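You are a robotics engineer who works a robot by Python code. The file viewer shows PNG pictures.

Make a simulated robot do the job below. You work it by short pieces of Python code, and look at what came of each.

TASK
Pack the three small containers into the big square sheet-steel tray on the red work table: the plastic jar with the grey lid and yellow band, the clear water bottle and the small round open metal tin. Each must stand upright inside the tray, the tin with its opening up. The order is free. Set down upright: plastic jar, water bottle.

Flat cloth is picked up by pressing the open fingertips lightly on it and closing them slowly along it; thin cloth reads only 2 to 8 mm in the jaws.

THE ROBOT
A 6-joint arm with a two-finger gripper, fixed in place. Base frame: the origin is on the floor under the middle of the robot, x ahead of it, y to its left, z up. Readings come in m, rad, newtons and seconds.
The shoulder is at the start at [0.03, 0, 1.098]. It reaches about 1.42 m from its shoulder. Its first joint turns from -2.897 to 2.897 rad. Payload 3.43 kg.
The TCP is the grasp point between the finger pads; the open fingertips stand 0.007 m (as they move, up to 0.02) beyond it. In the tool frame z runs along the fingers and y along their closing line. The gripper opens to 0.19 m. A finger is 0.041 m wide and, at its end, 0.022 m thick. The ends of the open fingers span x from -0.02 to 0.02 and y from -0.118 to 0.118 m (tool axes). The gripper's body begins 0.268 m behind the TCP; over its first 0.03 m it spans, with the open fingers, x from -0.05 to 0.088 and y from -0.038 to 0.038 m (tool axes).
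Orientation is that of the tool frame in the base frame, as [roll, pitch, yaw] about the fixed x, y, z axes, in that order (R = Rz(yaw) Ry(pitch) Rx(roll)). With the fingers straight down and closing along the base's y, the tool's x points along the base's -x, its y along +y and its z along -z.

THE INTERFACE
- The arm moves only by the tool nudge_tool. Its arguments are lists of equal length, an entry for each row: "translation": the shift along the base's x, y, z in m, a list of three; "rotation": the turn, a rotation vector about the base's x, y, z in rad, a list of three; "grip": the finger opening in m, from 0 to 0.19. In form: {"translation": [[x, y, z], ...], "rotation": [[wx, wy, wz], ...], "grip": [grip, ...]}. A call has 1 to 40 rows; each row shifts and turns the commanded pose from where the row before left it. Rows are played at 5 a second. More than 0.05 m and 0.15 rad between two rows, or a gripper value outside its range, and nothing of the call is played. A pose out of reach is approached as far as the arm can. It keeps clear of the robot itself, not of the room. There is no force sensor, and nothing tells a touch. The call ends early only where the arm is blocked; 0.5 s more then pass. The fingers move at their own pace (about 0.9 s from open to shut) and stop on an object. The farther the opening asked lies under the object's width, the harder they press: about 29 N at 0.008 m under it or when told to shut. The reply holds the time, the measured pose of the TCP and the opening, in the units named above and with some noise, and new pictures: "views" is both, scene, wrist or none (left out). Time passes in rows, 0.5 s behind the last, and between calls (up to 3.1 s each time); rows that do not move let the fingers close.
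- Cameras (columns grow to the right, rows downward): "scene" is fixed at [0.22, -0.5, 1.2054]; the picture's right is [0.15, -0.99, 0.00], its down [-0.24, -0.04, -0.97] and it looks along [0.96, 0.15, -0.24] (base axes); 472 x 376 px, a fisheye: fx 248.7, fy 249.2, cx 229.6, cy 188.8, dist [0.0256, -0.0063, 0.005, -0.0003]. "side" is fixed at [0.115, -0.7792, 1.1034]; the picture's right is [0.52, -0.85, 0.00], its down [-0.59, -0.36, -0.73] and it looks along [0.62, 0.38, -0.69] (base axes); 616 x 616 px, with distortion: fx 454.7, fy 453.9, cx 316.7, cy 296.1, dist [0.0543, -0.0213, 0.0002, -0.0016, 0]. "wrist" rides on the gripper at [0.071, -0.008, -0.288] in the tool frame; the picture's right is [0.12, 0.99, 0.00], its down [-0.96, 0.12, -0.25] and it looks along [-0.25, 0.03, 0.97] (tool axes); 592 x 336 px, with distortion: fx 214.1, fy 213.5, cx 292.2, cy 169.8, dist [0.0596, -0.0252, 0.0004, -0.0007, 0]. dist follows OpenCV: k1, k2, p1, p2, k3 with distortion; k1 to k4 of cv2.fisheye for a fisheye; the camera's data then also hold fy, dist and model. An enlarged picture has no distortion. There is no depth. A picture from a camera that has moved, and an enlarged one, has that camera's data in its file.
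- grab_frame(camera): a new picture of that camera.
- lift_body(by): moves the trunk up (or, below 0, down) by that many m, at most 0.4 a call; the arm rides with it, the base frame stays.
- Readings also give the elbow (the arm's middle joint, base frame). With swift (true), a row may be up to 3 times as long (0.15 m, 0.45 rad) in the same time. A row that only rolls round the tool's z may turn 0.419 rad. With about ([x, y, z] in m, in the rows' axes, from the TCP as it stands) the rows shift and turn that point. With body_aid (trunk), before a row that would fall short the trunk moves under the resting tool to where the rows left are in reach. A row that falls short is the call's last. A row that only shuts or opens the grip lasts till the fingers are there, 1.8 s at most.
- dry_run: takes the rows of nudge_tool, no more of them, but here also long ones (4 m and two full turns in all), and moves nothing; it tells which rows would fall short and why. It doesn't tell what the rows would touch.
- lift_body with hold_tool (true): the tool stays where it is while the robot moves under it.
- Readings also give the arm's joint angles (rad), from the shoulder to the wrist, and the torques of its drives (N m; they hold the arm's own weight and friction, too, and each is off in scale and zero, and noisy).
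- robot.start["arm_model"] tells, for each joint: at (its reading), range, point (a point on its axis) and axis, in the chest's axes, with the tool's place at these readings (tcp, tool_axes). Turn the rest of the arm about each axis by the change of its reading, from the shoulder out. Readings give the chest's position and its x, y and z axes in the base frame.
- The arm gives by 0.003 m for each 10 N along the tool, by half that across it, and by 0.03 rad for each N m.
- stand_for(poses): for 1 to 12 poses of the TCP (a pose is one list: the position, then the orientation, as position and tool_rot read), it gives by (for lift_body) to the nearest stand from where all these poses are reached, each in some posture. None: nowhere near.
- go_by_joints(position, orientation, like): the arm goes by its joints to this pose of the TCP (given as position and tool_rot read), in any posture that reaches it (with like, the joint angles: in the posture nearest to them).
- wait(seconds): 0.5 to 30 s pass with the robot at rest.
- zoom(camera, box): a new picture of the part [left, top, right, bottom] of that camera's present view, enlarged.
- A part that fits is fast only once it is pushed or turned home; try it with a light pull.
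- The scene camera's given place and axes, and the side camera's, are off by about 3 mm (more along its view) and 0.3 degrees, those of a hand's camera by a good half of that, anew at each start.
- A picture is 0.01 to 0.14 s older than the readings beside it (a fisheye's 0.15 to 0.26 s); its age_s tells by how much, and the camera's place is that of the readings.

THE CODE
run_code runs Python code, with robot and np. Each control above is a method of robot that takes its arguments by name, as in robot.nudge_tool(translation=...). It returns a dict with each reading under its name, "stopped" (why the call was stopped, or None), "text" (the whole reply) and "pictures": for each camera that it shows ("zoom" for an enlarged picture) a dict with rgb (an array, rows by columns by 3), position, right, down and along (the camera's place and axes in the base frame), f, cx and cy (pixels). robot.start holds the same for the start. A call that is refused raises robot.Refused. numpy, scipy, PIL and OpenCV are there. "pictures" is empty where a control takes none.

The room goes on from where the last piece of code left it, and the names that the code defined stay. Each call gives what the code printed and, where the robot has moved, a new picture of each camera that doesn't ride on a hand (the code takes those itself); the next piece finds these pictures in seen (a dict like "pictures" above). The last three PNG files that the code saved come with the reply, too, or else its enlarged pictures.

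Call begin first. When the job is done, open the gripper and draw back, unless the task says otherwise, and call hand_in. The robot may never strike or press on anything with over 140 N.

Request:
begin()

```text
The code runs in /workdir/runs/start0.
clock: 0.0
position: [0.7279, 0.1191, 0.7216]
tool_rot: [-3.14, -0.001, -3.141]
width: 0.1899
joint angles: [-0.169, 0.778, 0.0, 1.778, 0.0, 0.585, 0.169]
joint torques: [0.09, -49.01, 4.07, -9.43, 0.68, -0.41, -0.33]
elbow: [0.458, 0.0733, 1.4749]
trunk travel left (down, up): [-0.075, 0.365]
chest position: [0.0009, -0.0002, 1.0957]
chest axes: [[1.0, -0.0002, -0.001], [0.0002, 1.0, 0.0], [0.001, 0.0, 1.0]]
at 0 s; pictures: scene, side
```

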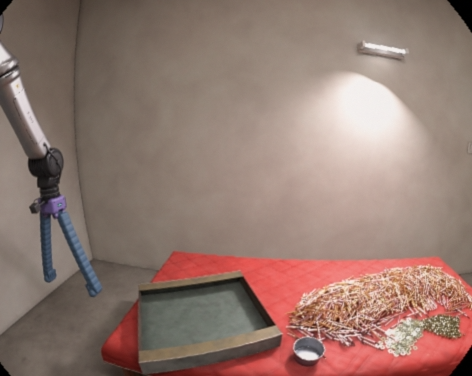

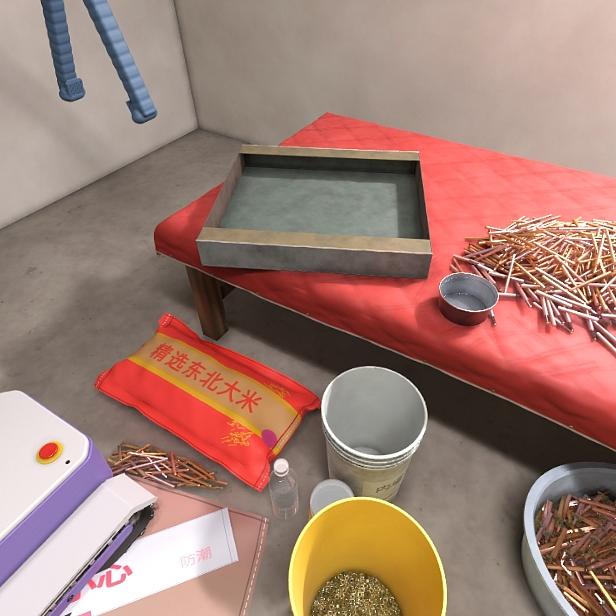

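```python
print(robot.start.keys())
print(robot.start['arm_model'])
print(robot.start['text'])
from PIL import Image
r=robot.grab_frame(camera='wrist')
print(r['text'])
p=r['pictures']['wrist']
print({k:v for k,v in p.items() if k!='rgb'})
Image.fromarray(p['rgb']).resize((1184,672),Image.LANCZOS).save('w.png')
z=robot.zoom(camera='side',box=[230,400,430,600])
print(z['text'])
print({k:v for k,v in z['pictures']['zoom'].items() if k!='rgb'},z['pictures']['zoom']['rgb'].shape)
Image.fromarray(z['pictures']['zoom']['rgb']).save('z1.png')
z=robot.zoom(camera='side',box=[180,80,520,420])
Image.fromarray(z['pictures']['zoom']['rgb']).save('z2.png')
for k,p in robot.start['pictures'].items(): print(k,{k:v for k,v in p.items() if k!='rgb'})
```

```text
dict_keys(['stopped', 'text', 'clock', 'position', 'tool_rot', 'width', 'joint angles', 'joint torques', 'elbow', 'trunk travel left (down, up)', 'chest position', 'chest axes', 'pictures', 'arm_model'])
{'at': [-0.17, 0.77807, 0.0, 1.77814, 0.0, 0.58538, 0.17017], 'range': [[-2.86234, 2.86234], [-1.46608, 2.05949], [0.0, 0.0], [0.03491, 2.56563], [-2.86234, 2.86234], [-2.00713, 2.00713], [-3.00197, 3.00197]], 'point': [[0.0291, 0.0, -0.1765], [0.0289, 0.0, 0.0015], [0.1471, 0.0203, 0.1235], [0.4544, 0.073, 0.3764], [0.5664, 0.0923, 0.2867], [0.7259, 0.1196, 0.0431], [0.726, 0.1196, -0.0269]], 'axis': [[0.001, 0.0, -1.0], [-0.1692, 0.9856, -0.0001], [0.0, 0.0, 0.0], [-0.1692, 0.9856, -0.0001], [0.5454, 0.0935, -0.833], [-0.1692, 0.9856, -0.0002], [0.001, 0.0, -1.0]], 'slides': [False, False, False, False, False, False, False], 'tcp': [0.7263, 0.1196, -0.3719], 'tool_axes': [[-1.0, 0.0, -0.001], [0.0, 1.0, 0.0], [0.001, 0.0, -1.0]]}
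clock: 0.0
position: [0.7279, 0.1191, 0.7216]
tool_rot: [-3.14, -0.001, -3.141]
width: 0.1899
joint angles: [-0.169, 0.778, 0.0, 1.778, 0.0, 0.585, 0.169]
joint torques: [0.09, -49.01, 4.07, -9.43, 0.68, -0.41, -0.33]
elbow: [0.458, 0.0733, 1.4749]
trunk travel left (down, up): [-0.075, 0.365]
chest position: [0.0009, -0.0002, 1.0957]
chest axes: [[1.0, -0.0002, -0.001], [0.0002, 1.0, 0.0], [0.001, 0.0, 1.0]]
taken
{'position': array([0.6586, 0.1119, 1.0093]), 'right': array([-1.177e-01,  9.930e-01,  8.000e-04]), 'down': array([0.9624, 0.1139, 0.2466]), 'along': array([ 0.2448,  0.0298, -0.9691]), 'f': 214.1, 'cx': 292.2, 'cy': 169.8, 'fy': 213.5, 'dist': array([ 0.0596, -0.0252,  0.0004, -0.0007,  0.    ]), 'model': 'radial', 'age_s': 0.023}
3.10 times; it has an f, cx and cy of its own
{'position': array([ 0.115 , -0.7792,  1.1034]), 'right': array([ 0.5216, -0.8532,  0.    ]), 'down': array([-0.5859, -0.3582, -0.7269]), 'along': array([ 0.6202,  0.3791, -0.6867]), 'f': 1407.3, 'cx': 266.7, 'cy': -314.2, 'age_s': 0.061} (616, 616, 3)
scene {'position': array([ 0.22  , -0.5   ,  1.2054]), 'right': array([ 0.1544, -0.988 ,  0.    ]), 'down': array([-0.2404, -0.0376, -0.97  ]), 'along': array([ 0.9583,  0.1498, -0.2433]), 'f': 248.7, 'cx': 229.6, 'cy': 188.8, 'fy': 249.2, 'dist': array([ 0.0256, -0.0063,  0.005 , -0.0003]), 'model': 'fisheye', 'age_s': 0.218}
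wrist {'position': array([0.6586, 0.1119, 1.0093]), 'right': array([-1.177e-01,  9.930e-01,  8.000e-04]), 'down': array([0.9624, 0.1139, 0.2466]), 'along': array([ 0.2448,  0.0298, -0.9691]), 'f': 214.1, 'cx': 292.2, 'cy': 169.8, 'fy': 213.5, 'dist': array([ 0.0596, -0.0252,  0.0004, -0.0007,  0.    ]), 'model': 'radial', 'age_s': 0.023}
side {'position': array([ 0.115 , -0.7792,  1.1034]), 'right': array([ 0.5216, -0.8532,  0.    ]), 'down': array([-0.5859, -0.3582, -0.7269]), 'along': array([ 0.6202,  0.3791, -0.6867]), 'f': 454.7, 'cx': 316.7, 'cy': 296.1, 'fy': 453.9, 'dist': array([ 0.0543, -0.0213,  0.0002, -0.0016,  0.    ]), 'model': 'radial', 'age_s': 0.061}
at 0 s; pictures: w.png, z1.png, z2.png
```

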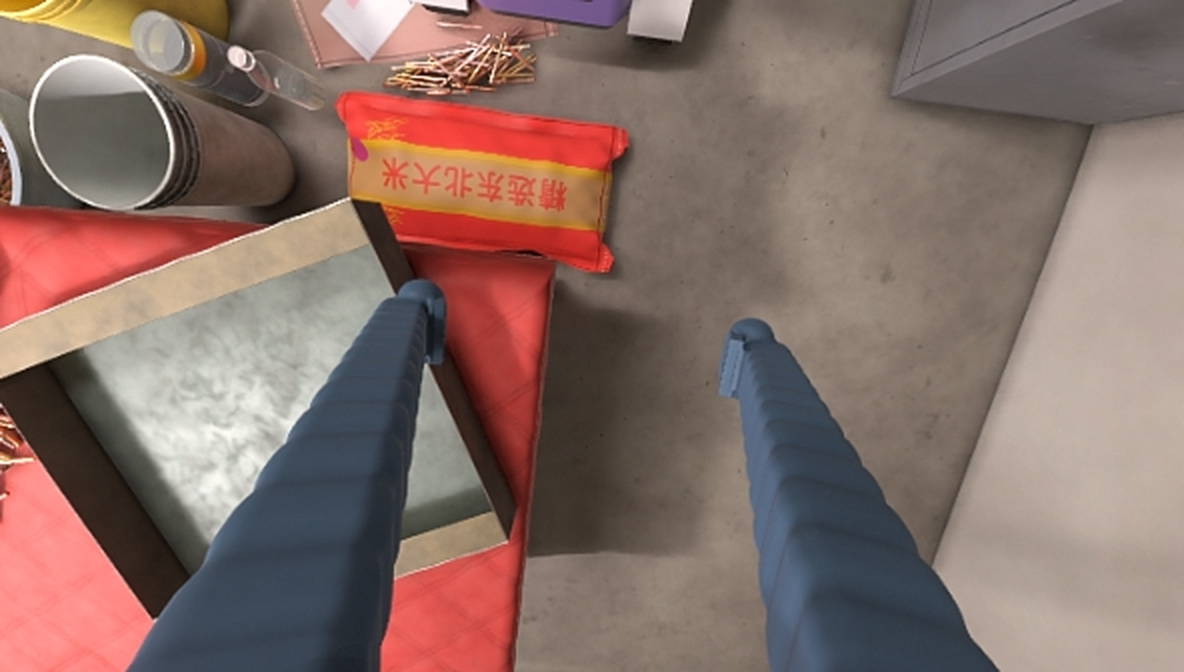

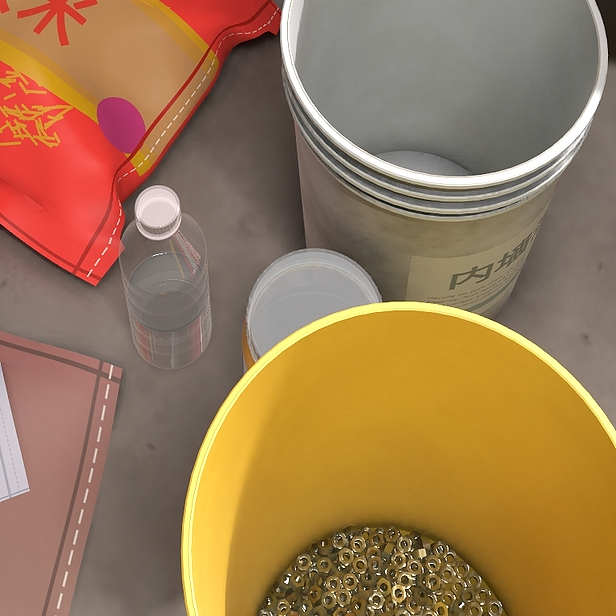

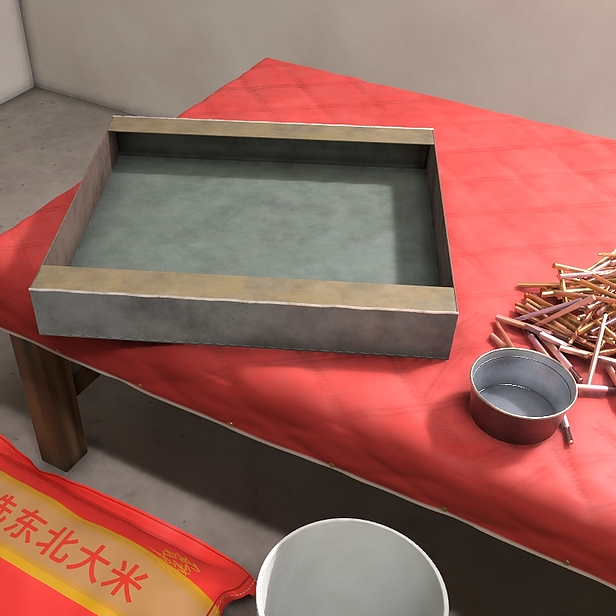

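```python
import cv2
from scipy.spatial.transform import Rotation as Rot
np.set_printoptions(precision=4,suppress=True)
def KD(p):
    K=np.array([[p['f'],0,p['cx']],[0,p.get('fy',p['f']),p['cy']],[0,0,1.]])
    return K,np.array(p.get('dist',np.zeros(5)),float),p.get('model','radial')
def Rc(p):
    R=np.array([p['right'],p['down'],p['along']]).T
    u,s,vt=np.linalg.svd(R); return u@vt
def ray(p,uv):
    K,D,m=KD(p); a=np.array(uv,float).reshape(-1,1,2)
    n=(cv2.fisheye.undistortPoints(a,K,D) if m=='fisheye' else cv2.undistortPointsIter(a,K,D,None,None,(3,50,1e-9))).reshape(-1,2)
    d=np.c_[n,np.ones(len(n))]@Rc(p).T
    d/=np.linalg.norm(d,axis=1)[:,None]
    return d if np.ndim(uv)>1 else d[0]
def proj(p,X):
    K,D,m=KD(p); Y=(np.array(X,float).reshape(-1,3)-p['position'])@Rc(p)
    if m=='fisheye': uv=cv2.fisheye.projectPoints(Y.reshape(-1,1,3),np.zeros(3),np.zeros(3),K,D)[0]
    else: uv=cv2.projectPoints(Y,np.zeros(3),np.zeros(3),K,D)[0]
    uv=uv.reshape(-1,2)
    return uv if np.ndim(X)>1 else uv[0]
def onz(p,uv,z):
    d=ray(p,uv); o=np.array(p['position'])
    return o+d*((z-o[2])/d[...,2])[...,None]
def tri(*obs):
    A=np.zeros((3,3));b=np.zeros(3)
    for p,uv in obs:
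        d=ray(p,uv);M=np.eye(3)-np.outer(d,d);A+=M;b+=M@p['position']
    X=np.linalg.solve(A,b)
    return X,[np.round(proj(p,X)-uv,1) for p,uv in obs]
S0=robot.start['pictures']['side'];W0=robot.start['pictures']['wrist'];C0=robot.start['pictures']['scene']
print('bottle cap',tri((S0,(281,466)),(W0,(118.5,28))))
print('jar lid',tri((S0,(332,500)),(W0,(80,21))))
print('white bucket rim',tri((S0,(374,410)),(W0,(51,66))))
print('tray near-left',tri((S0,(197,239)),(W0,(176,99)),(C0,(139,362))))
print('tray far-left',tri((S0,(242,145)),(W0,(254,271)),(C0,(138,285))))
print('tray near-right',tri((S0,(432,253)),(C0,(281,334))))
print('tray far-right',tri((S0,(420,152)),(C0,(240,271))))
print('tin',tri((S0,(469,291)),(C0,(309,348))))
print('bottle base',onz(S0,(286,508),0))
```

```text
bottle cap (array([ 0.4572, -0.4818,  0.1949]), [array([-0.8,  0.4]), array([-0.3,  0.4])])
jar lid (array([ 0.452 , -0.6057,  0.1938]), [array([-1.3,  0.9]), array([-0.6,  0.7])])
white bucket rim (array([ 0.6092, -0.6097,  0.302 ]), [array([-1.3,  1. ]), array([-0.8,  0.8])])
tray near-left (array([ 0.6573, -0.1408,  0.5162]), [array([-2.3,  1.5]), array([-0.6,  0.6]), array([ 0.7, -0.9])])
tray far-left (array([1.0684, 0.0606, 0.5152]), [array([-1.8,  0.8]), array([ 0.8, -1.3]), array([ 1.4, -1.2])])
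tray near-right (array([ 0.8836, -0.5877,  0.509 ]), [array([-2.2,  1.8]), array([ 0.9, -1.3])])
tray far-right (array([ 1.3056, -0.3882,  0.5063]), [array([-2. ,  1.9]), array([ 0.8, -1.1])])
tin (array([ 0.831 , -0.6885,  0.4914]), [array([-1.9,  1.5]), array([ 0.7, -1.1])])
bottle base [ 0.4551 -0.4873  0.    ]
at 0 s; pictures: none, as the robot has not moved
```

```python
state={'last':robot.start,'grip':0.19}
def pose(r=None):
    r=r or state['last']; return np.array(r['position']),Rot.from_euler('xyz',r['tool_rot'])
def Rdown(yaw=0.):
    return Rot.from_euler('z',yaw)*Rot.from_matrix(np.diag([-1.,1,-1]))
def brief(r):
    print('t',r['clock'],'pos',r['position'],'rot',r['tool_rot'],'w',r['width'],'stopped',r['stopped'],'\n  q',r['joint angles'],'tau',r['joint torques'],'elbow',r['elbow'])
def rows(P,R=None,step=0.04,astep=0.12,smooth=True,frm=None):
    p0,R0=frm or pose(); P=np.array(P,float); R=R0 if R is None else R
    d=P-p0; w=(R*R0.inv()).as_rotvec()
    need=max(np.linalg.norm(d)/step,np.linalg.norm(w)/astep)
    n=max(1,int(np.ceil(need)))
    ws=np.ones(n)
    if smooth and n>=3:
        ws=np.r_[0.25,0.6,np.ones(max(n-1,1)),0.6,0.25]
    ws=ws/ws.sum()
    return [list(d*k) for k in ws],[list(w*k) for k in ws]
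def move(P,R=None,grip=None,step=0.04,astep=0.12,views='none',quiet=False,**kw):
    T,W=rows(P,R,step,astep)
    if grip is not None: state['grip']=grip
    for i in range(0,len(T),40):
        r=robot.nudge_tool(translation=T[i:i+40],rotation=W[i:i+40],grip=[state['grip']]*len(T[i:i+40]),views=views,**kw)
        state['last']=r
        if r['stopped']: print(r['text']); break
    if not quiet: brief(r)
    return r
def dry(P,R=None):
    T,W=rows(P,R,0.045,0.14)
    r=robot.dry_run(translation=T,rotation=W,grip=[state['grip']]*len(T)); print(r['text']); return r
def setgrip(g,n=1):
    state['grip']=g
    r=robot.nudge_tool(translation=[[0,0,0]]*n,rotation=[[0,0,0]]*n,grip=[g]*n,views='none'); state['last']=r; brief(r); return r
def grab(cam,name=None,sc=2):
    p=robot.grab_frame(camera=cam)['pictures'][cam]
    if name:
        im=Image.fromarray(p['rgb']); im.resize((int(im.width*sc),int(im.height*sc)),Image.LANCZOS).save(name)
    return p
def zoom(cam,box,name=None):
    p=robot.zoom(camera=cam,box=[int(b) for b in box])['pictures']['zoom']
    if name: Image.fromarray(p['rgb']).save(name)
    return p
dry([0.6,-0.45,0.72],Rdown(0))
move([0.6,-0.45,0.72],Rdown(0))
W1=grab('wrist','w.png')
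```

```text
every row is in reach
t 4.8 pos [0.6005, -0.4493, 0.7236] rot [-3.14, -0.001, -3.141] w 0.1899 stopped None 
  q [0.667, 0.798, 0.0, 1.723, -0.002, 0.621, -0.667] tau [0.69, -47.74, 5.95, -8.51, 0.45, -0.68, -0.29] elbow [0.3758, -0.2743, 1.4658]
at 5 s; pictures: scene, side, w.png
```

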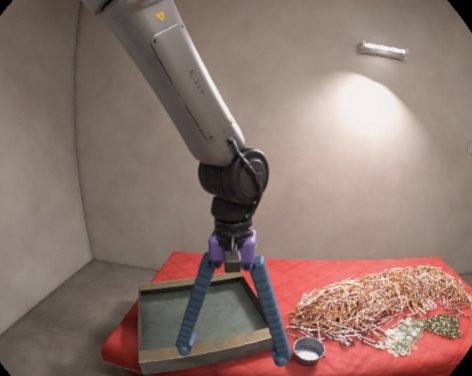

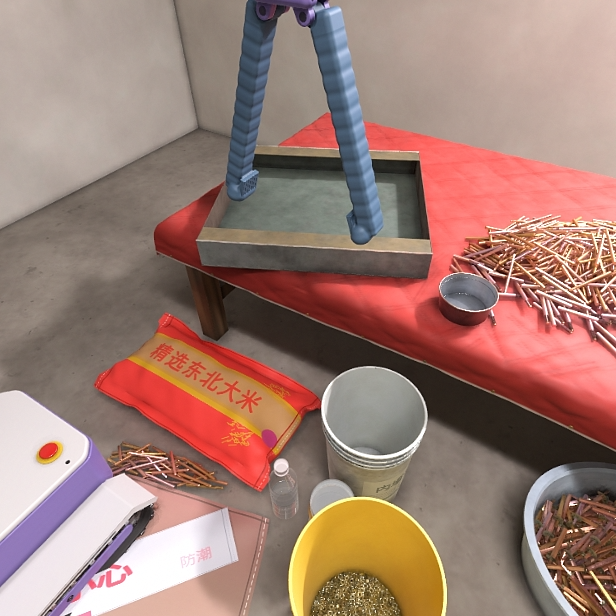

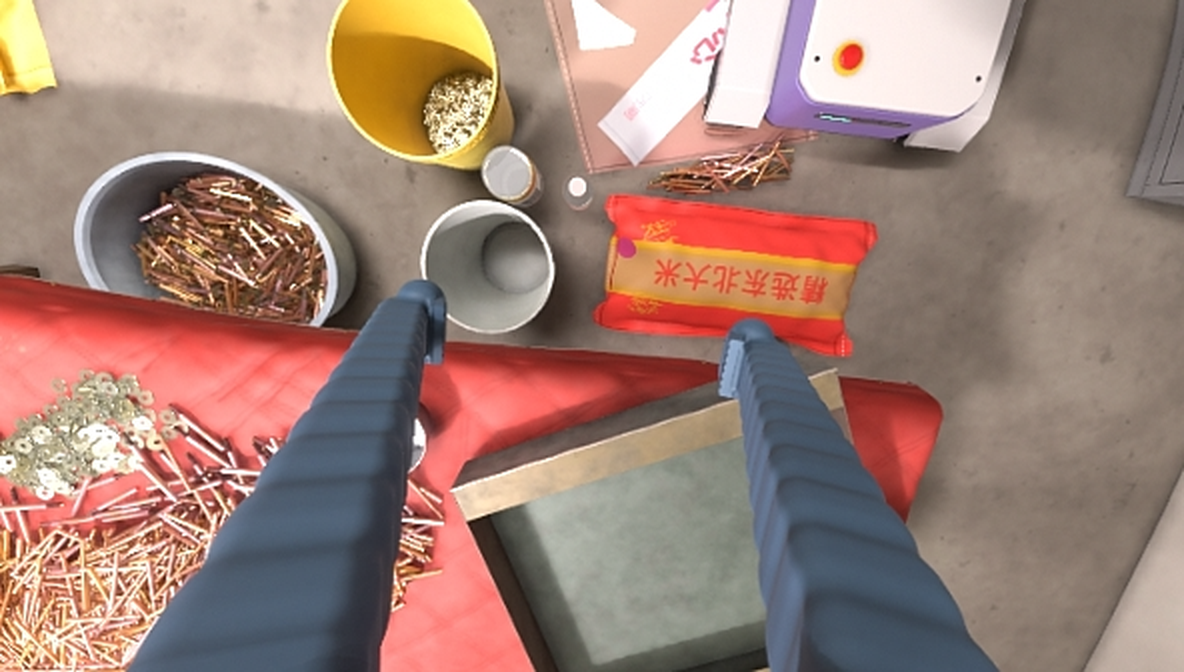

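```python
Z1=zoom('wrist',[215,45,315,125],'z1.png');print(Z1['rgb'].shape,Z1['f'])
Z2=zoom('side',[255,445,365,555],'z2.png')
Z3=zoom('side',[420,245,520,345],'z3.png')
```

```text
(335, 592, 3) 911.6
at 5 s; pictures: z1.png, z2.png, z3.png
```

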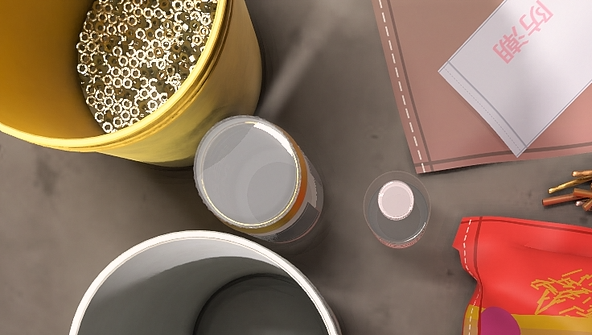

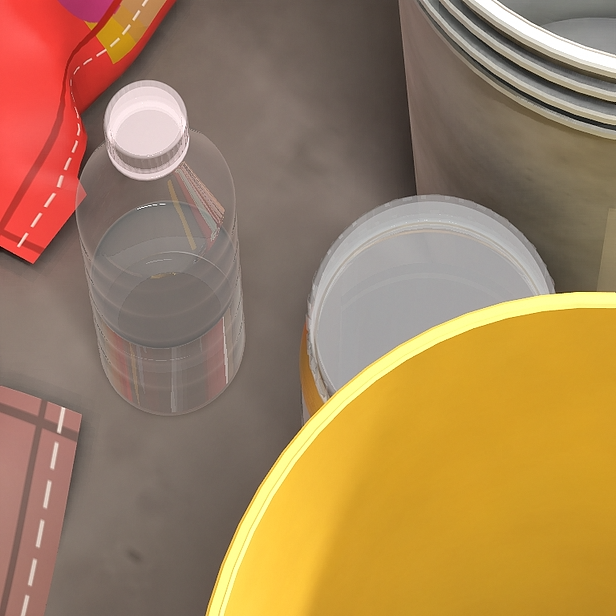

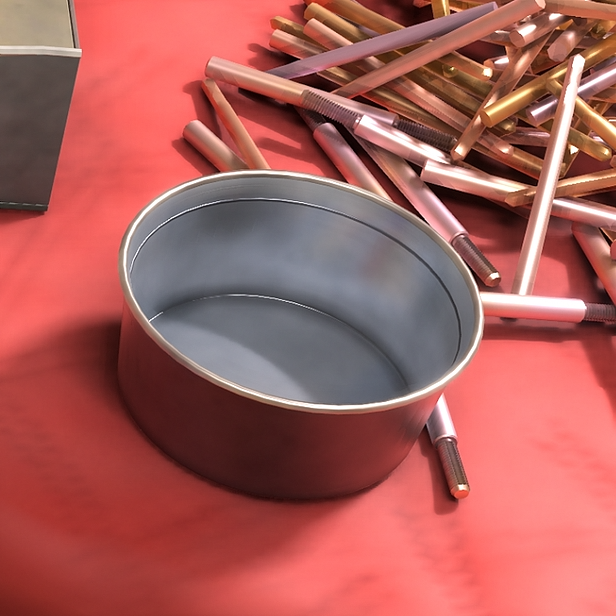

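```python
from scipy.optimize import least_squares
def fitcirc(obs,x0,fixz=None):
    def res(x):
        z=x[2] if fixz is None else fixz
        out=[]
        for p,uv in obs:
            P=onz(p,np.array(uv,float),z)
            out+=list(np.hypot(P[:,0]-x[0],P[:,1]-x[1])-x[3])
        return np.array(out)
    s=least_squares(res,x0); return s.x,np.abs(s.fun).max()
print('cap',tri((Z1,(396,199)),(Z2,(146,118))))
print('jarlid',fitcirc([(Z1,[(194,170),(245,116),(301,172),(252,229),(210,131),(287,135)]),(Z2,[(435,196),(308,312),(340,228),(520,229),(553,285),(320,385)])],[.45,-.6,.19,.05]))
print('white',fitcirc([(W1,np.array([(420,265),(487,199),(555,266),(489,334)])/2),(S0,[(321,410),(372,366),(428,412),(376,457)])],[.6,-.6,.3,.11]))
print('yellow',fitcirc([(W1,np.array([(327,50),(499,85),(430,163),(345,112),(475,10)])/2),(S0,[(289,580),(362,497),(447,590),(310,520),(420,522)])],[.3,-.7,.3,.13]))
print('cap r',fitcirc([(Z1,[(378,199),(396,181),(414,199),(396,218)])],[.45,-.48,.195,.02],.195))
print('bottle r',fitcirc([(Z1,[(363,208),(397,171),(431,206)])],[.45,-.48,.13,.03],.13))
print('tray nr',tri((S0,(432,253)),(C0,(281,334)),(W1,(226,245))))
print('tray nl',tri((S0,(197,239)),(W0,(176,99)),(W1,(417.5,184.5))))
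move([0.83,-0.69,0.68],Rdown(0))
W2=grab('wrist','w.png')
```

```text
cap (array([ 0.457 , -0.4814,  0.2   ]), [array([-2.4,  1.5]), array([-6.4,  0.5])])
jarlid (array([ 0.4511, -0.6076,  0.1951,  0.0449]), np.float64(0.002958215276116824))
white (array([ 0.6106, -0.6078,  0.3107,  0.1068]), np.float64(0.003843834010755179))
yellow (array([ 0.3427, -0.7298,  0.3013,  0.121 ]), np.float64(0.0036851243058632077))
cap r (array([ 0.4555, -0.4796,  0.1739,  0.0151]), np.float64(0.00021941640258415357))
bottle r (array([ 0.4561, -0.4795,  0.13  ,  0.0312]), np.float64(4.893848406378742e-09))
tray nr (array([ 0.8773, -0.5887,  0.5144]), [array([-2.5,  1.6]), array([ 1.4, -1.1]), array([0.4, 0.3])])
tray nl (array([ 0.6575, -0.1417,  0.5171]), [array([-2. ,  1.3]), array([-1.2,  0.6]), array([-0.2,  1.1])])
t 7.6 pos [0.7935, -0.6508, 0.683] rot [3.136, 0.002, 3.141] w 0.1899 stopped None 
  q [0.709, 1.454, 0.0, 0.269, 0.005, 1.421, -0.71] tau [-0.02, -66.88, 5.19, -13.26, 0.52, -0.64, -0.14] elbow [0.4656, -0.3728, 1.1217]
at 8 s; pictures: scene, side, w.png
```

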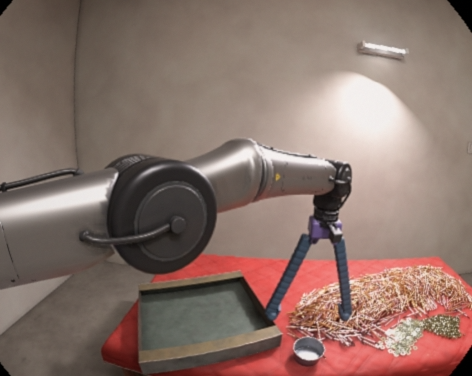

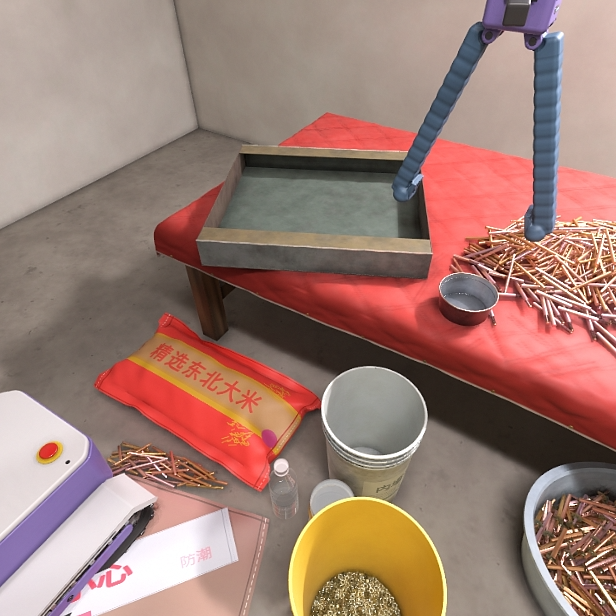

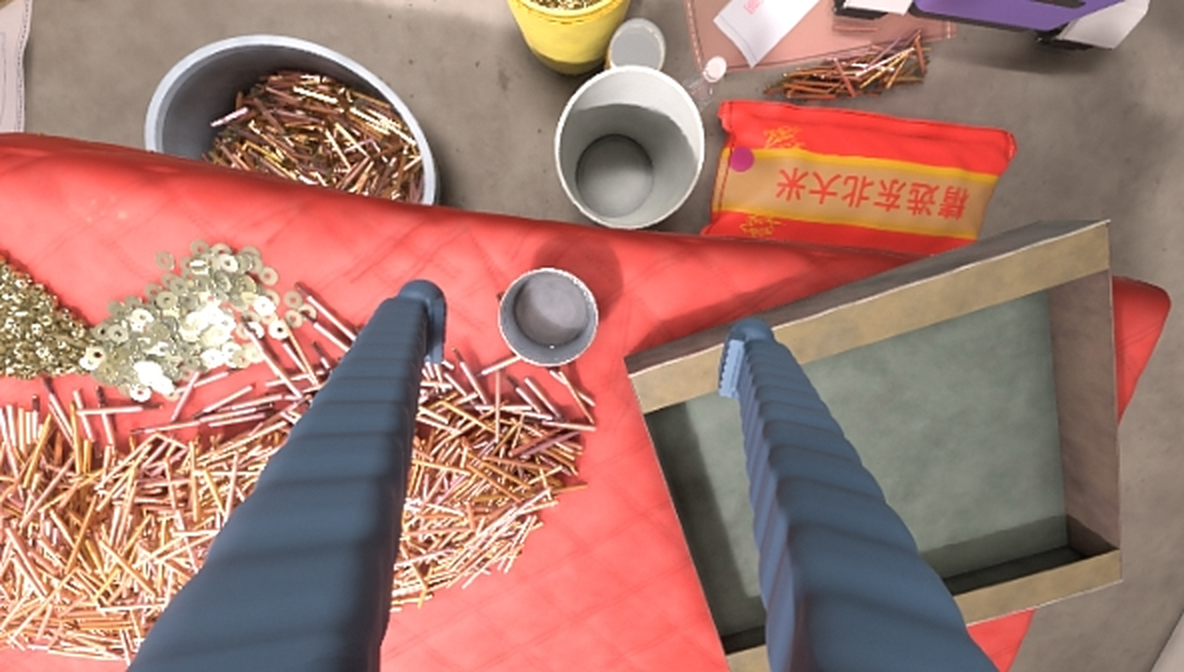

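```python
print(state['last']['text'])
Z4=zoom('wrist',[214,120,334,200],'z1.png')
Z5=zoom('wrist',[300,90,592,336],'z2.png')
Z6=zoom('side',[185,100,445,300],'z3.png')
```

```text
clock: 7.6
position: [0.7935, -0.6508, 0.683]
tool_rot: [3.136, 0.002, 3.141]
width: 0.1899
joint angles: [0.709, 1.454, 0.0, 0.269, 0.005, 1.421, -0.71]
joint torques: [-0.02, -66.88, 5.19, -13.26, 0.52, -0.64, -0.14]
elbow: [0.4656, -0.3728, 1.1217]
out of reach, approached as far as the arm can: row 10 (row 10: the arm is stretched; short by 0.022 m and 0.0 rad)
joints allow a turn about the tool's z of: [3.665, -2.269]
trunk travel left (down, up): [-0.075, 0.365]
chest position: [0.0009, -0.0002, 1.0957]
chest axes: [[1.0, 0.0, -0.001], [0.0, 1.0, 0.0], [0.001, 0.0, 1.0]]
at 8 s; pictures: z1.png, z2.png, z3.png
```

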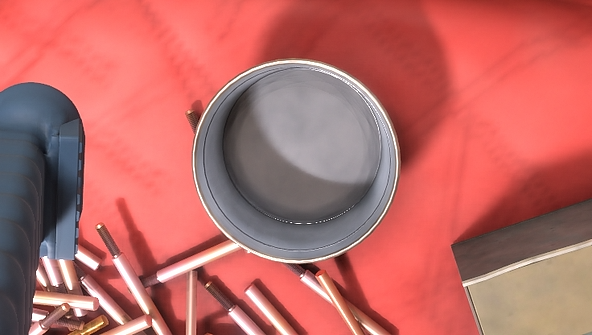

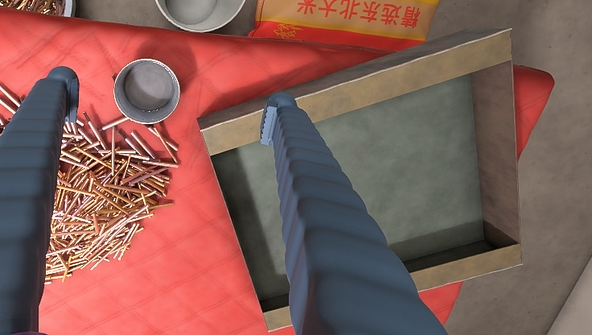

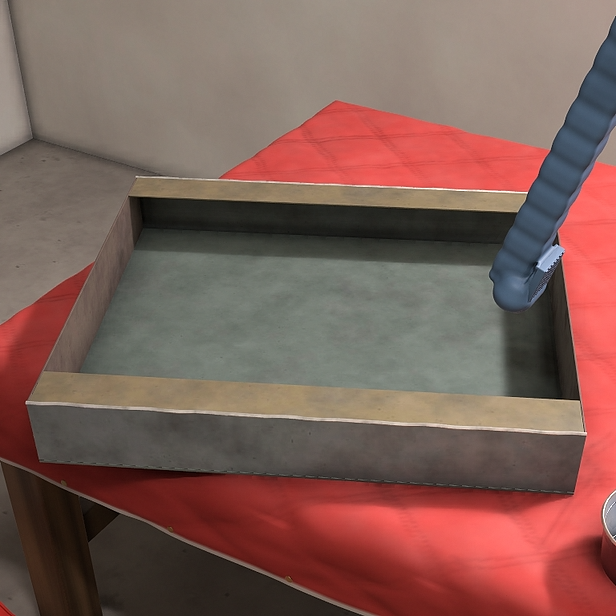

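```python
print('tin rim',fitcirc([(Z4,[(192,160),(296,58),(401,160),(297,263),(222,88),(370,88)]),(Z3,[(118,265),(260,170),(485,318),(340,411),(200,376),(420,219)])],[.83,-.69,.49,.05]))
print('tin floor',fitcirc([(Z4,[(223,145),(301,68),(380,146),(301,223)]),(Z3,[(150,320),(240,294),(340,318),(408,385)])],[.83,-.69,.45,.045]))
print('nl top',tri((Z5,(511,29)),(Z6,(26,402))))
print('nr top',tri((Z5,(200,130)),(Z6,(586,433))))
print('fl top',tri((Z5,(522,264)),(Z6,(136,177))))
print('nl bot',tri((Z5,(462,31)),(Z6,(39,461))))
print('nr bot',tri((Z5,(197,118)),(Z6,(574,493))))
print('fl floor',tri((Z5,(484,240)),(Z6,(143,228))))
print('nl lip',tri((Z5,(512,60)),(Z6,(43,371))))
print('nr lip',tri((Z5,(210,156)),(Z6,(580,401))))
print('fl lip',tri((Z5,(520,243)),(Z6,(129,195))))
print('rod tip',tri((Z4,(190,113)),(Z3,(460,492))))
def Rt(az,tilt,roll=0.):
    # fingers lean outward along azimuth az by tilt; roll about tool z
    return Rot.from_euler('z',az)*Rot.from_euler('y',-tilt)*Rot.from_matrix(np.diag([-1.,1,-1]))*Rot.from_euler('z',roll)
def P6(P,R): return list(map(float,P))+list(map(float,R.as_euler('xyz')))
for tilt in (10,15,20,25,30):
    R=Rt(-0.7,np.radians(tilt))
    print(tilt,R.as_matrix()[:,2],robot.stand_for(poses=[P6([.831,-.689,.465],R),P6([.831,-.689,.60],R)])['text'])
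print(robot.stand_for(poses=[P6([.451,-.607,.13],Rdown(-0.9)),P6([.457,-.48,.1],Rdown(-0.9))])['text'])
```

```text
tin rim (array([ 0.8245, -0.6882,  0.5005,  0.0563]), np.float64(0.002779703751729326))
tin floor (array([ 0.8242, -0.6891,  0.4548,  0.046 ]), np.float64(0.0025691311885435927))
nl top (array([ 0.6563, -0.146 ,  0.5207]), [array([-0.6, -0. ]), array([-0.4, -0.6])])
nr top (array([ 0.8722, -0.5935,  0.5238]), [array([-0.9,  0. ]), array([-1.7, -0.5])])
fl top (array([1.0627, 0.0475, 0.5245]), [array([-0.8, -0.4]), array([-0.4, -0.8])])
nl bot (array([ 0.659 , -0.144 ,  0.4471]), [array([1.1, 0.1]), array([0.9, 1.1])])
nr bot (array([ 0.8724, -0.5933,  0.455 ]), [array([-1.5,  0. ]), array([-3. , -0.9])])
fl floor (array([1.0649, 0.048 , 0.4572]), [array([-0.9, -0.4]), array([-0.5, -1. ])])
nl lip (array([ 0.7009, -0.1264,  0.5213]), [array([-1. , -0.1]), array([-0.6, -0.9])])
nr lip (array([ 0.917 , -0.5703,  0.5213]), [array([-1.4, -0. ]), array([-2.4, -0.9])])
fl lip (array([1.0177, 0.022 , 0.5263]), [array([-0.5, -0.2]), array([-0.2, -0.5])])
rod tip (array([ 0.8124, -0.7555,  0.4526]), [array([-4. ,  0.6]), array([-7.8, -0.6])])
10 [ 0.1328 -0.1119 -0.9848] by: None
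15 [ 0.198  -0.1667 -0.9659] by: None
20 [ 0.2616 -0.2203 -0.9397] by: 0.0
25 [ 0.3232 -0.2723 -0.9063] by: 0.0
30 [ 0.3824 -0.3221 -0.866 ] by: 0.0
by: 0.0
at 8 s; pictures: scene, side
```

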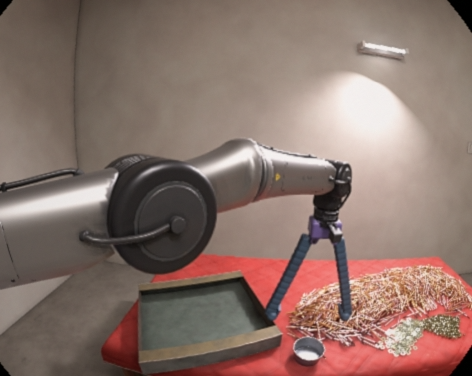

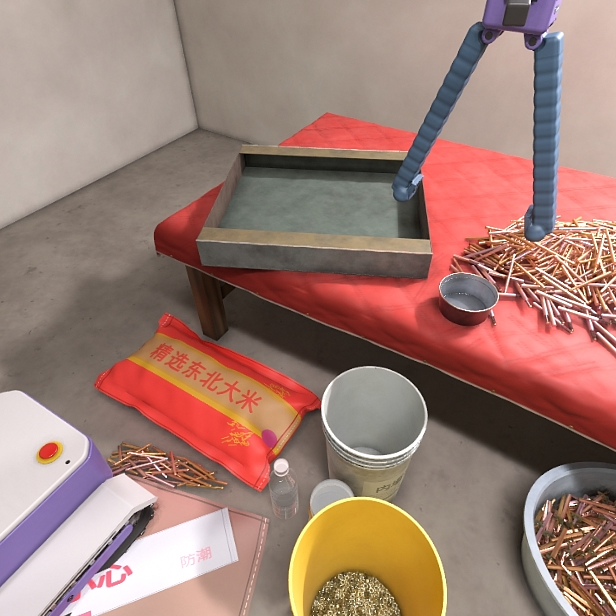

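```python
Rtin=Rt(-0.1,np.radians(22))
tin=np.array([0.8245,-0.6885,0.482])
dry([0.77,-0.63,0.68],Rdown(0))
move([0.77,-0.63,0.68],Rdown(0))
dry(tin+[0,0,0.1],Rtin)
move(tin+[0,0,0.1],Rtin,grip=0.136)
W3=grab('wrist','w.png')
Z7=zoom('side',[390,170,560,340],'z1.png')
```

```text
every row is in reach
t 8.6 pos [0.7715, -0.6325, 0.6806] rot [-3.138, 0.003, -3.141] w 0.1899 stopped None 
  q [0.705, 1.269, 0.0, 0.705, 0.0, 1.162, -0.707] tau [0.02, -65.2, 4.81, -12.56, 0.78, -0.6, -0.45] elbow [0.4571, -0.3644, 1.2244]
every row is in reach
t 10.6 pos [0.8254, -0.6863, 0.5804] rot [3.14, 0.379, 3.038] w 0.1354 stopped None 
  q [0.808, 1.311, 0.0, 0.93, 0.414, 0.646, -1.007] tau [-0.35, -64.69, 5.38, -12.03, 0.96, -0.86, -0.29] elbow [0.4178, -0.4095, 1.1994]
at 11 s; pictures: scene, side, w.png, z1.png
```

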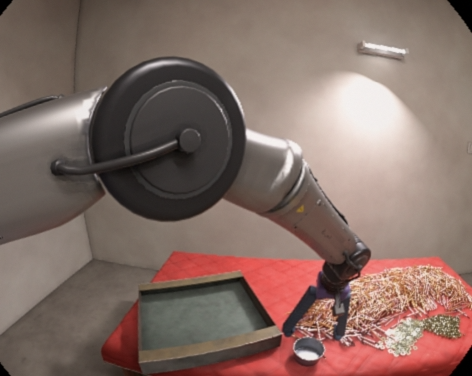

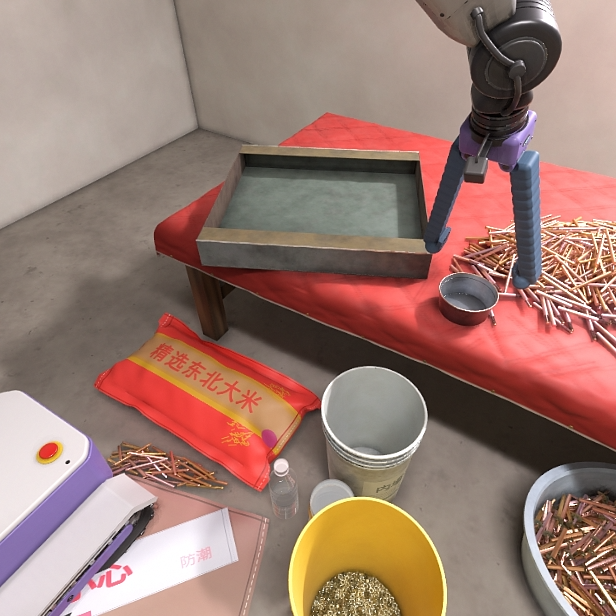

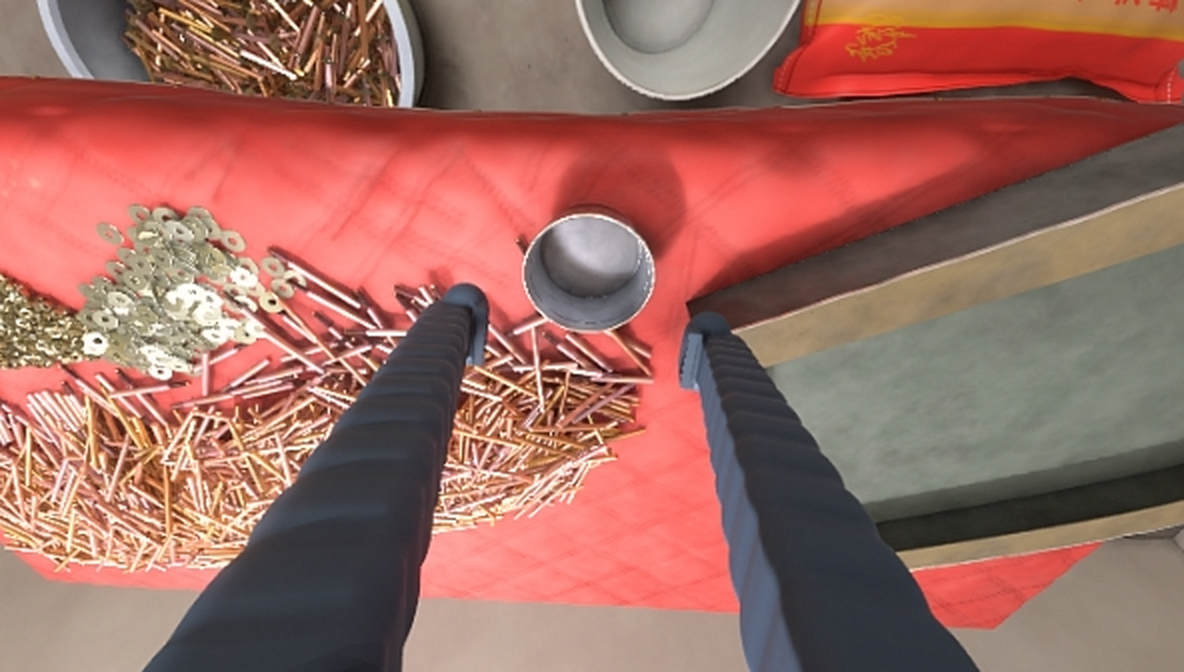

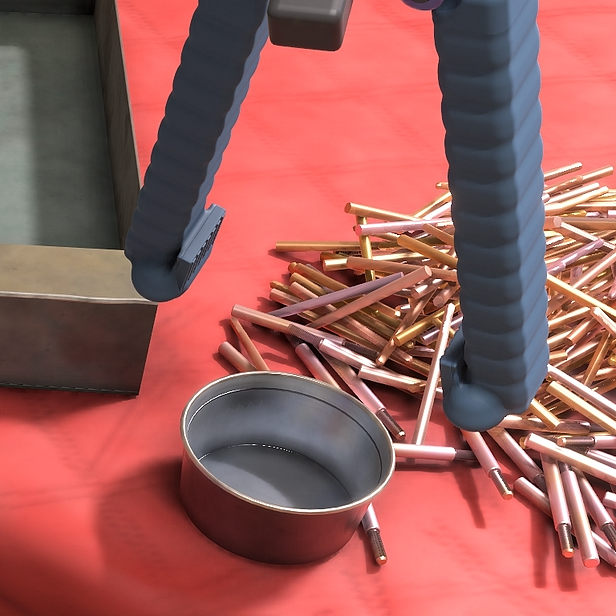

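```python
from PIL import ImageDraw
def overlay(p,curves,name,sc=1):
    im=Image.fromarray(p['rgb']).resize((int(p['rgb'].shape[1]*sc),int(p['rgb'].shape[0]*sc)),Image.LANCZOS); d=ImageDraw.Draw(im)
    for C,col in curves:
        uv=(proj(p,np.array(C))+0.5)*sc-0.5
        d.line([tuple(x) for x in uv],fill=col,width=1)
    im.save(name)
def circ(c,r):
    t=np.linspace(0,2*np.pi,60); return np.c_[c[0]+r*np.cos(t),c[1]+r*np.sin(t),np.full(60,c[2])]
def padrect(P,R,w,s,h=0.01):
    return P+R.apply([[-.02,s*w/2,-h],[.02,s*w/2,-h],[.02,s*w/2,h],[-.02,s*w/2,h],[-.02,s*w/2,-h]])
P,R=pose()
cv=[(padrect(P,R,.1354,1),'lime'),(padrect(P,R,.1354,-1),'lime'),(circ([.8245,-.6885,.5],.0563),'yellow')]
Z8=zoom('wrist',[210,95,380,205]);overlay(Z8,cv,'z1.png',2)
Z9=zoom('side',[415,215,530,330]);overlay(Z9,cv,'z2.png',1.5)
```

```text
at 11 s; pictures: z1.png, z2.png
```

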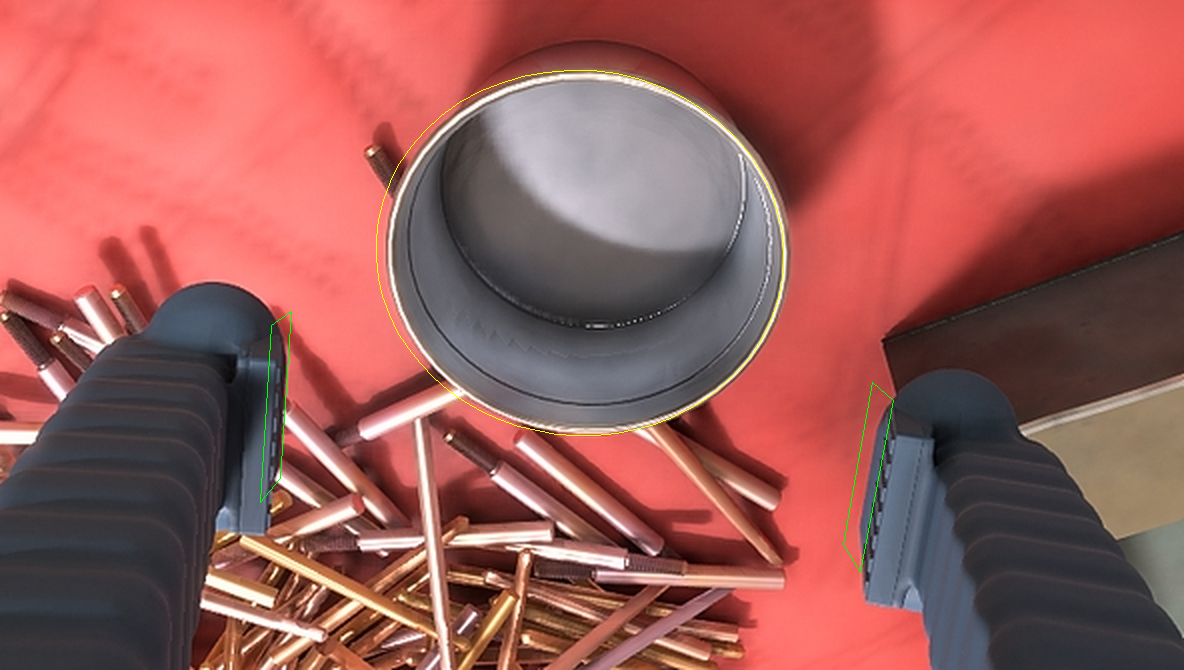

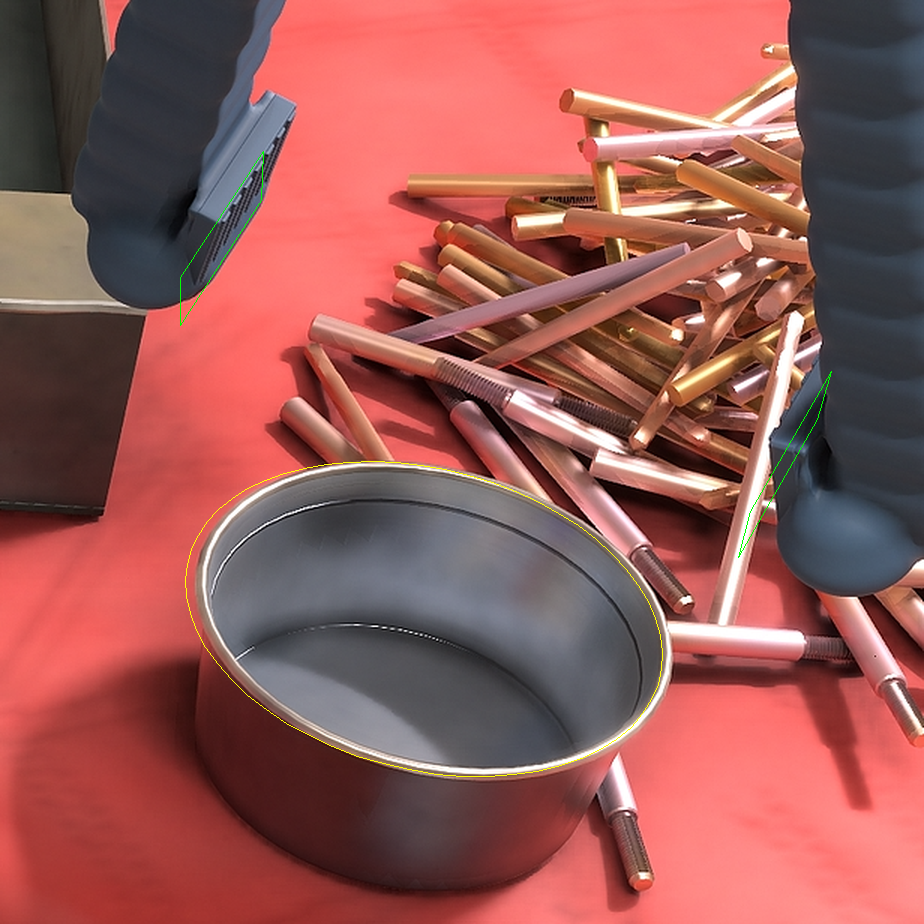

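```python
tin=np.array([0.8245,-0.6872,0.484])
move(tin+[0,0,0.03],Rtin,step=0.02)
move(tin,Rtin,step=0.01)
Z8=zoom('wrist',[210,110,380,220],'z1.png')
Z9=zoom('side',[410,235,530,345],'z2.png')
Z10=zoom('scene',[270,315,350,376],'z3.png')
```

```text
t 12.5 pos [0.8231, -0.6891, 0.5176] rot [3.14, 0.381, 3.038] w 0.1354 stopped None 
  q [0.812, 1.407, 0.0, 0.86, 0.429, 0.623, -1.03] tau [-0.82, -64.55, 4.57, -12.05, 0.96, -0.94, -0.25] elbow [0.42, -0.4099, 1.1465]
t 14.2 pos [0.8242, -0.6876, 0.4834] rot [-3.136, 0.387, 3.049] w 0.1354 stopped None 
  q [0.812, 1.457, 0.0, 0.827, 0.45, 0.604, -1.058] tau [0.93, -65.23, 3.87, -12.29, 0.9, -0.94, -0.23] elbow [0.4237, -0.4137, 1.1187]
at 14 s; pictures: scene, side, z1.png, z2.png, z3.png
```

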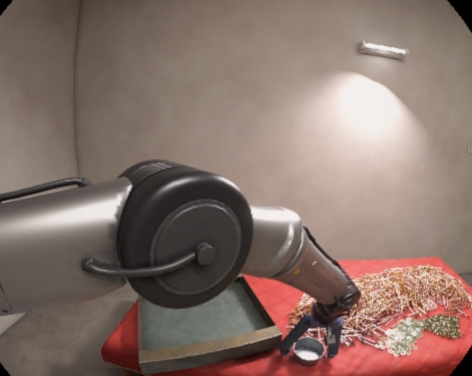

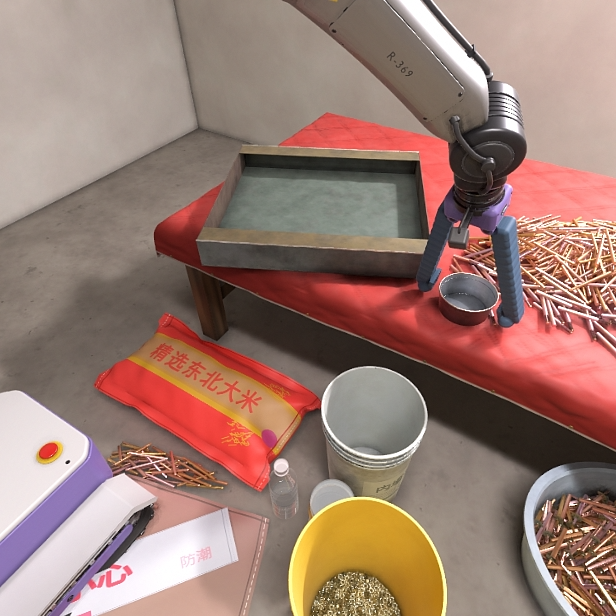

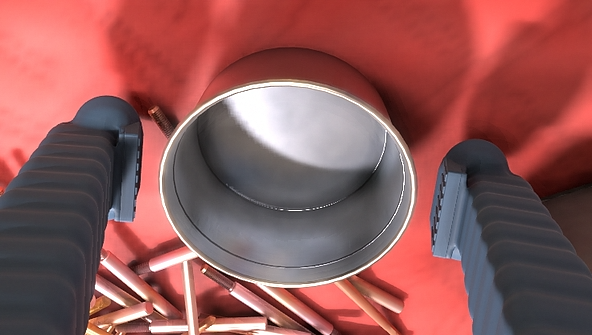

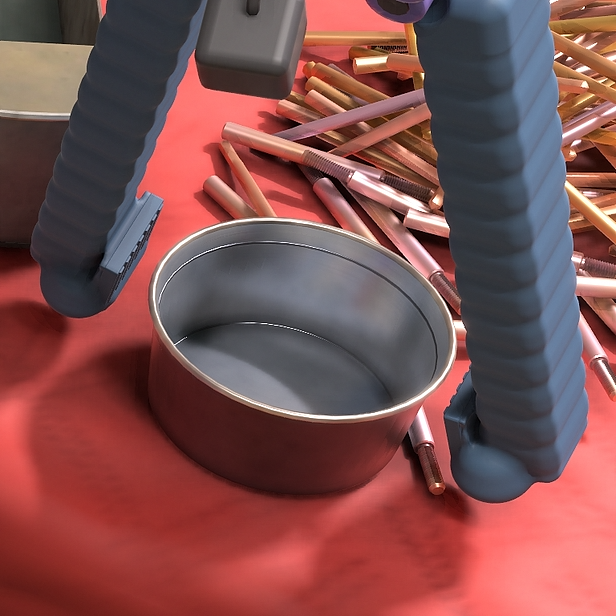

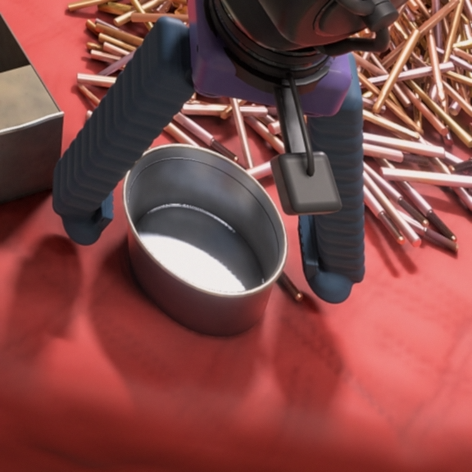

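```python
def close_to(seq):
    r=robot.nudge_tool(translation=[[0,0,0]]*len(seq),rotation=[[0,0,0]]*len(seq),grip=list(seq),views='none'); state['last']=r; state['grip']=seq[-1]; brief(r); return r
close_to([0.126,0.118,0.112,0.107,0.102,0.102])
Z8=zoom('wrist',[210,110,380,220],'z1.png')
Z9=zoom('side',[410,235,530,345],'z2.png')
```

```text
t 16.0 pos [0.8242, -0.6864, 0.4835] rot [-3.136, 0.384, 3.052] w 0.1142 stopped None 
  q [0.81, 1.461, 0.0, 0.82, 0.442, 0.609, -1.051] tau [-1.37, -63.59, 4.49, -11.59, 0.87, -0.81, -0.14] elbow [0.4238, -0.4142, 1.1145]
at 16 s; pictures: scene, side, z1.png, z2.png
```

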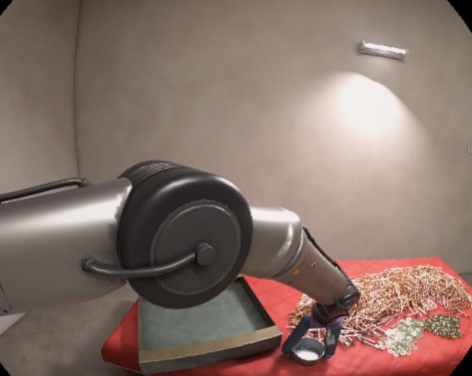

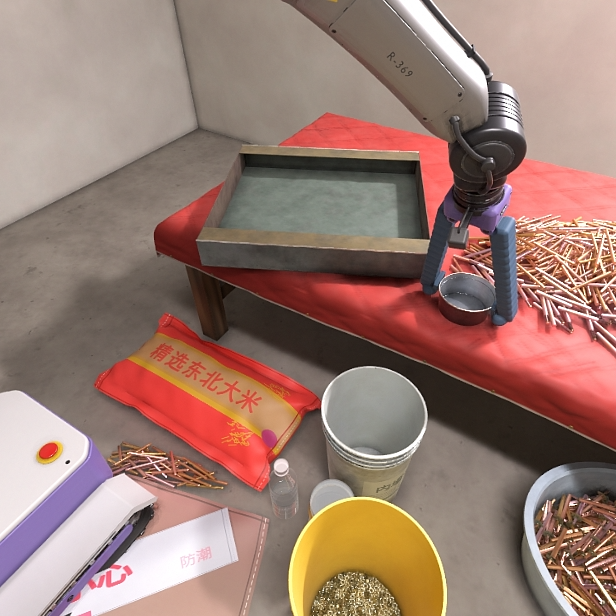

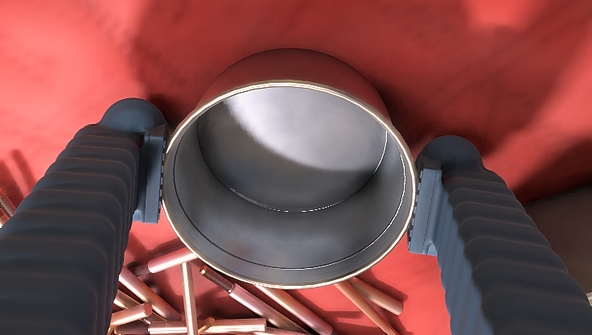

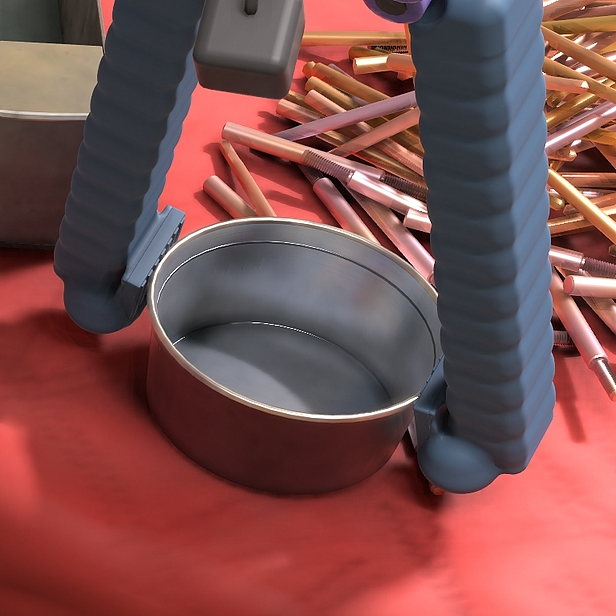

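```python
Pg,Rg=pose()
move(Pg+[0,0,0.03],step=0.008)
Z8b=zoom('wrist',[210,110,380,220],'z1.png')
Z9b=zoom('side',[410,225,530,345],'z2.png')
```

```text
t 17.8 pos [0.8252, -0.6871, 0.5148] rot [-3.138, 0.382, 3.05] w 0.1142 stopped None 
  q [0.808, 1.41, 0.0, 0.862, 0.435, 0.616, -1.042] tau [-0.55, -65.57, 4.8, -12.37, 1.07, -0.87, -0.3] elbow [0.4247, -0.4123, 1.1443]
at 18 s; pictures: scene, side, z1.png, z2.png
```

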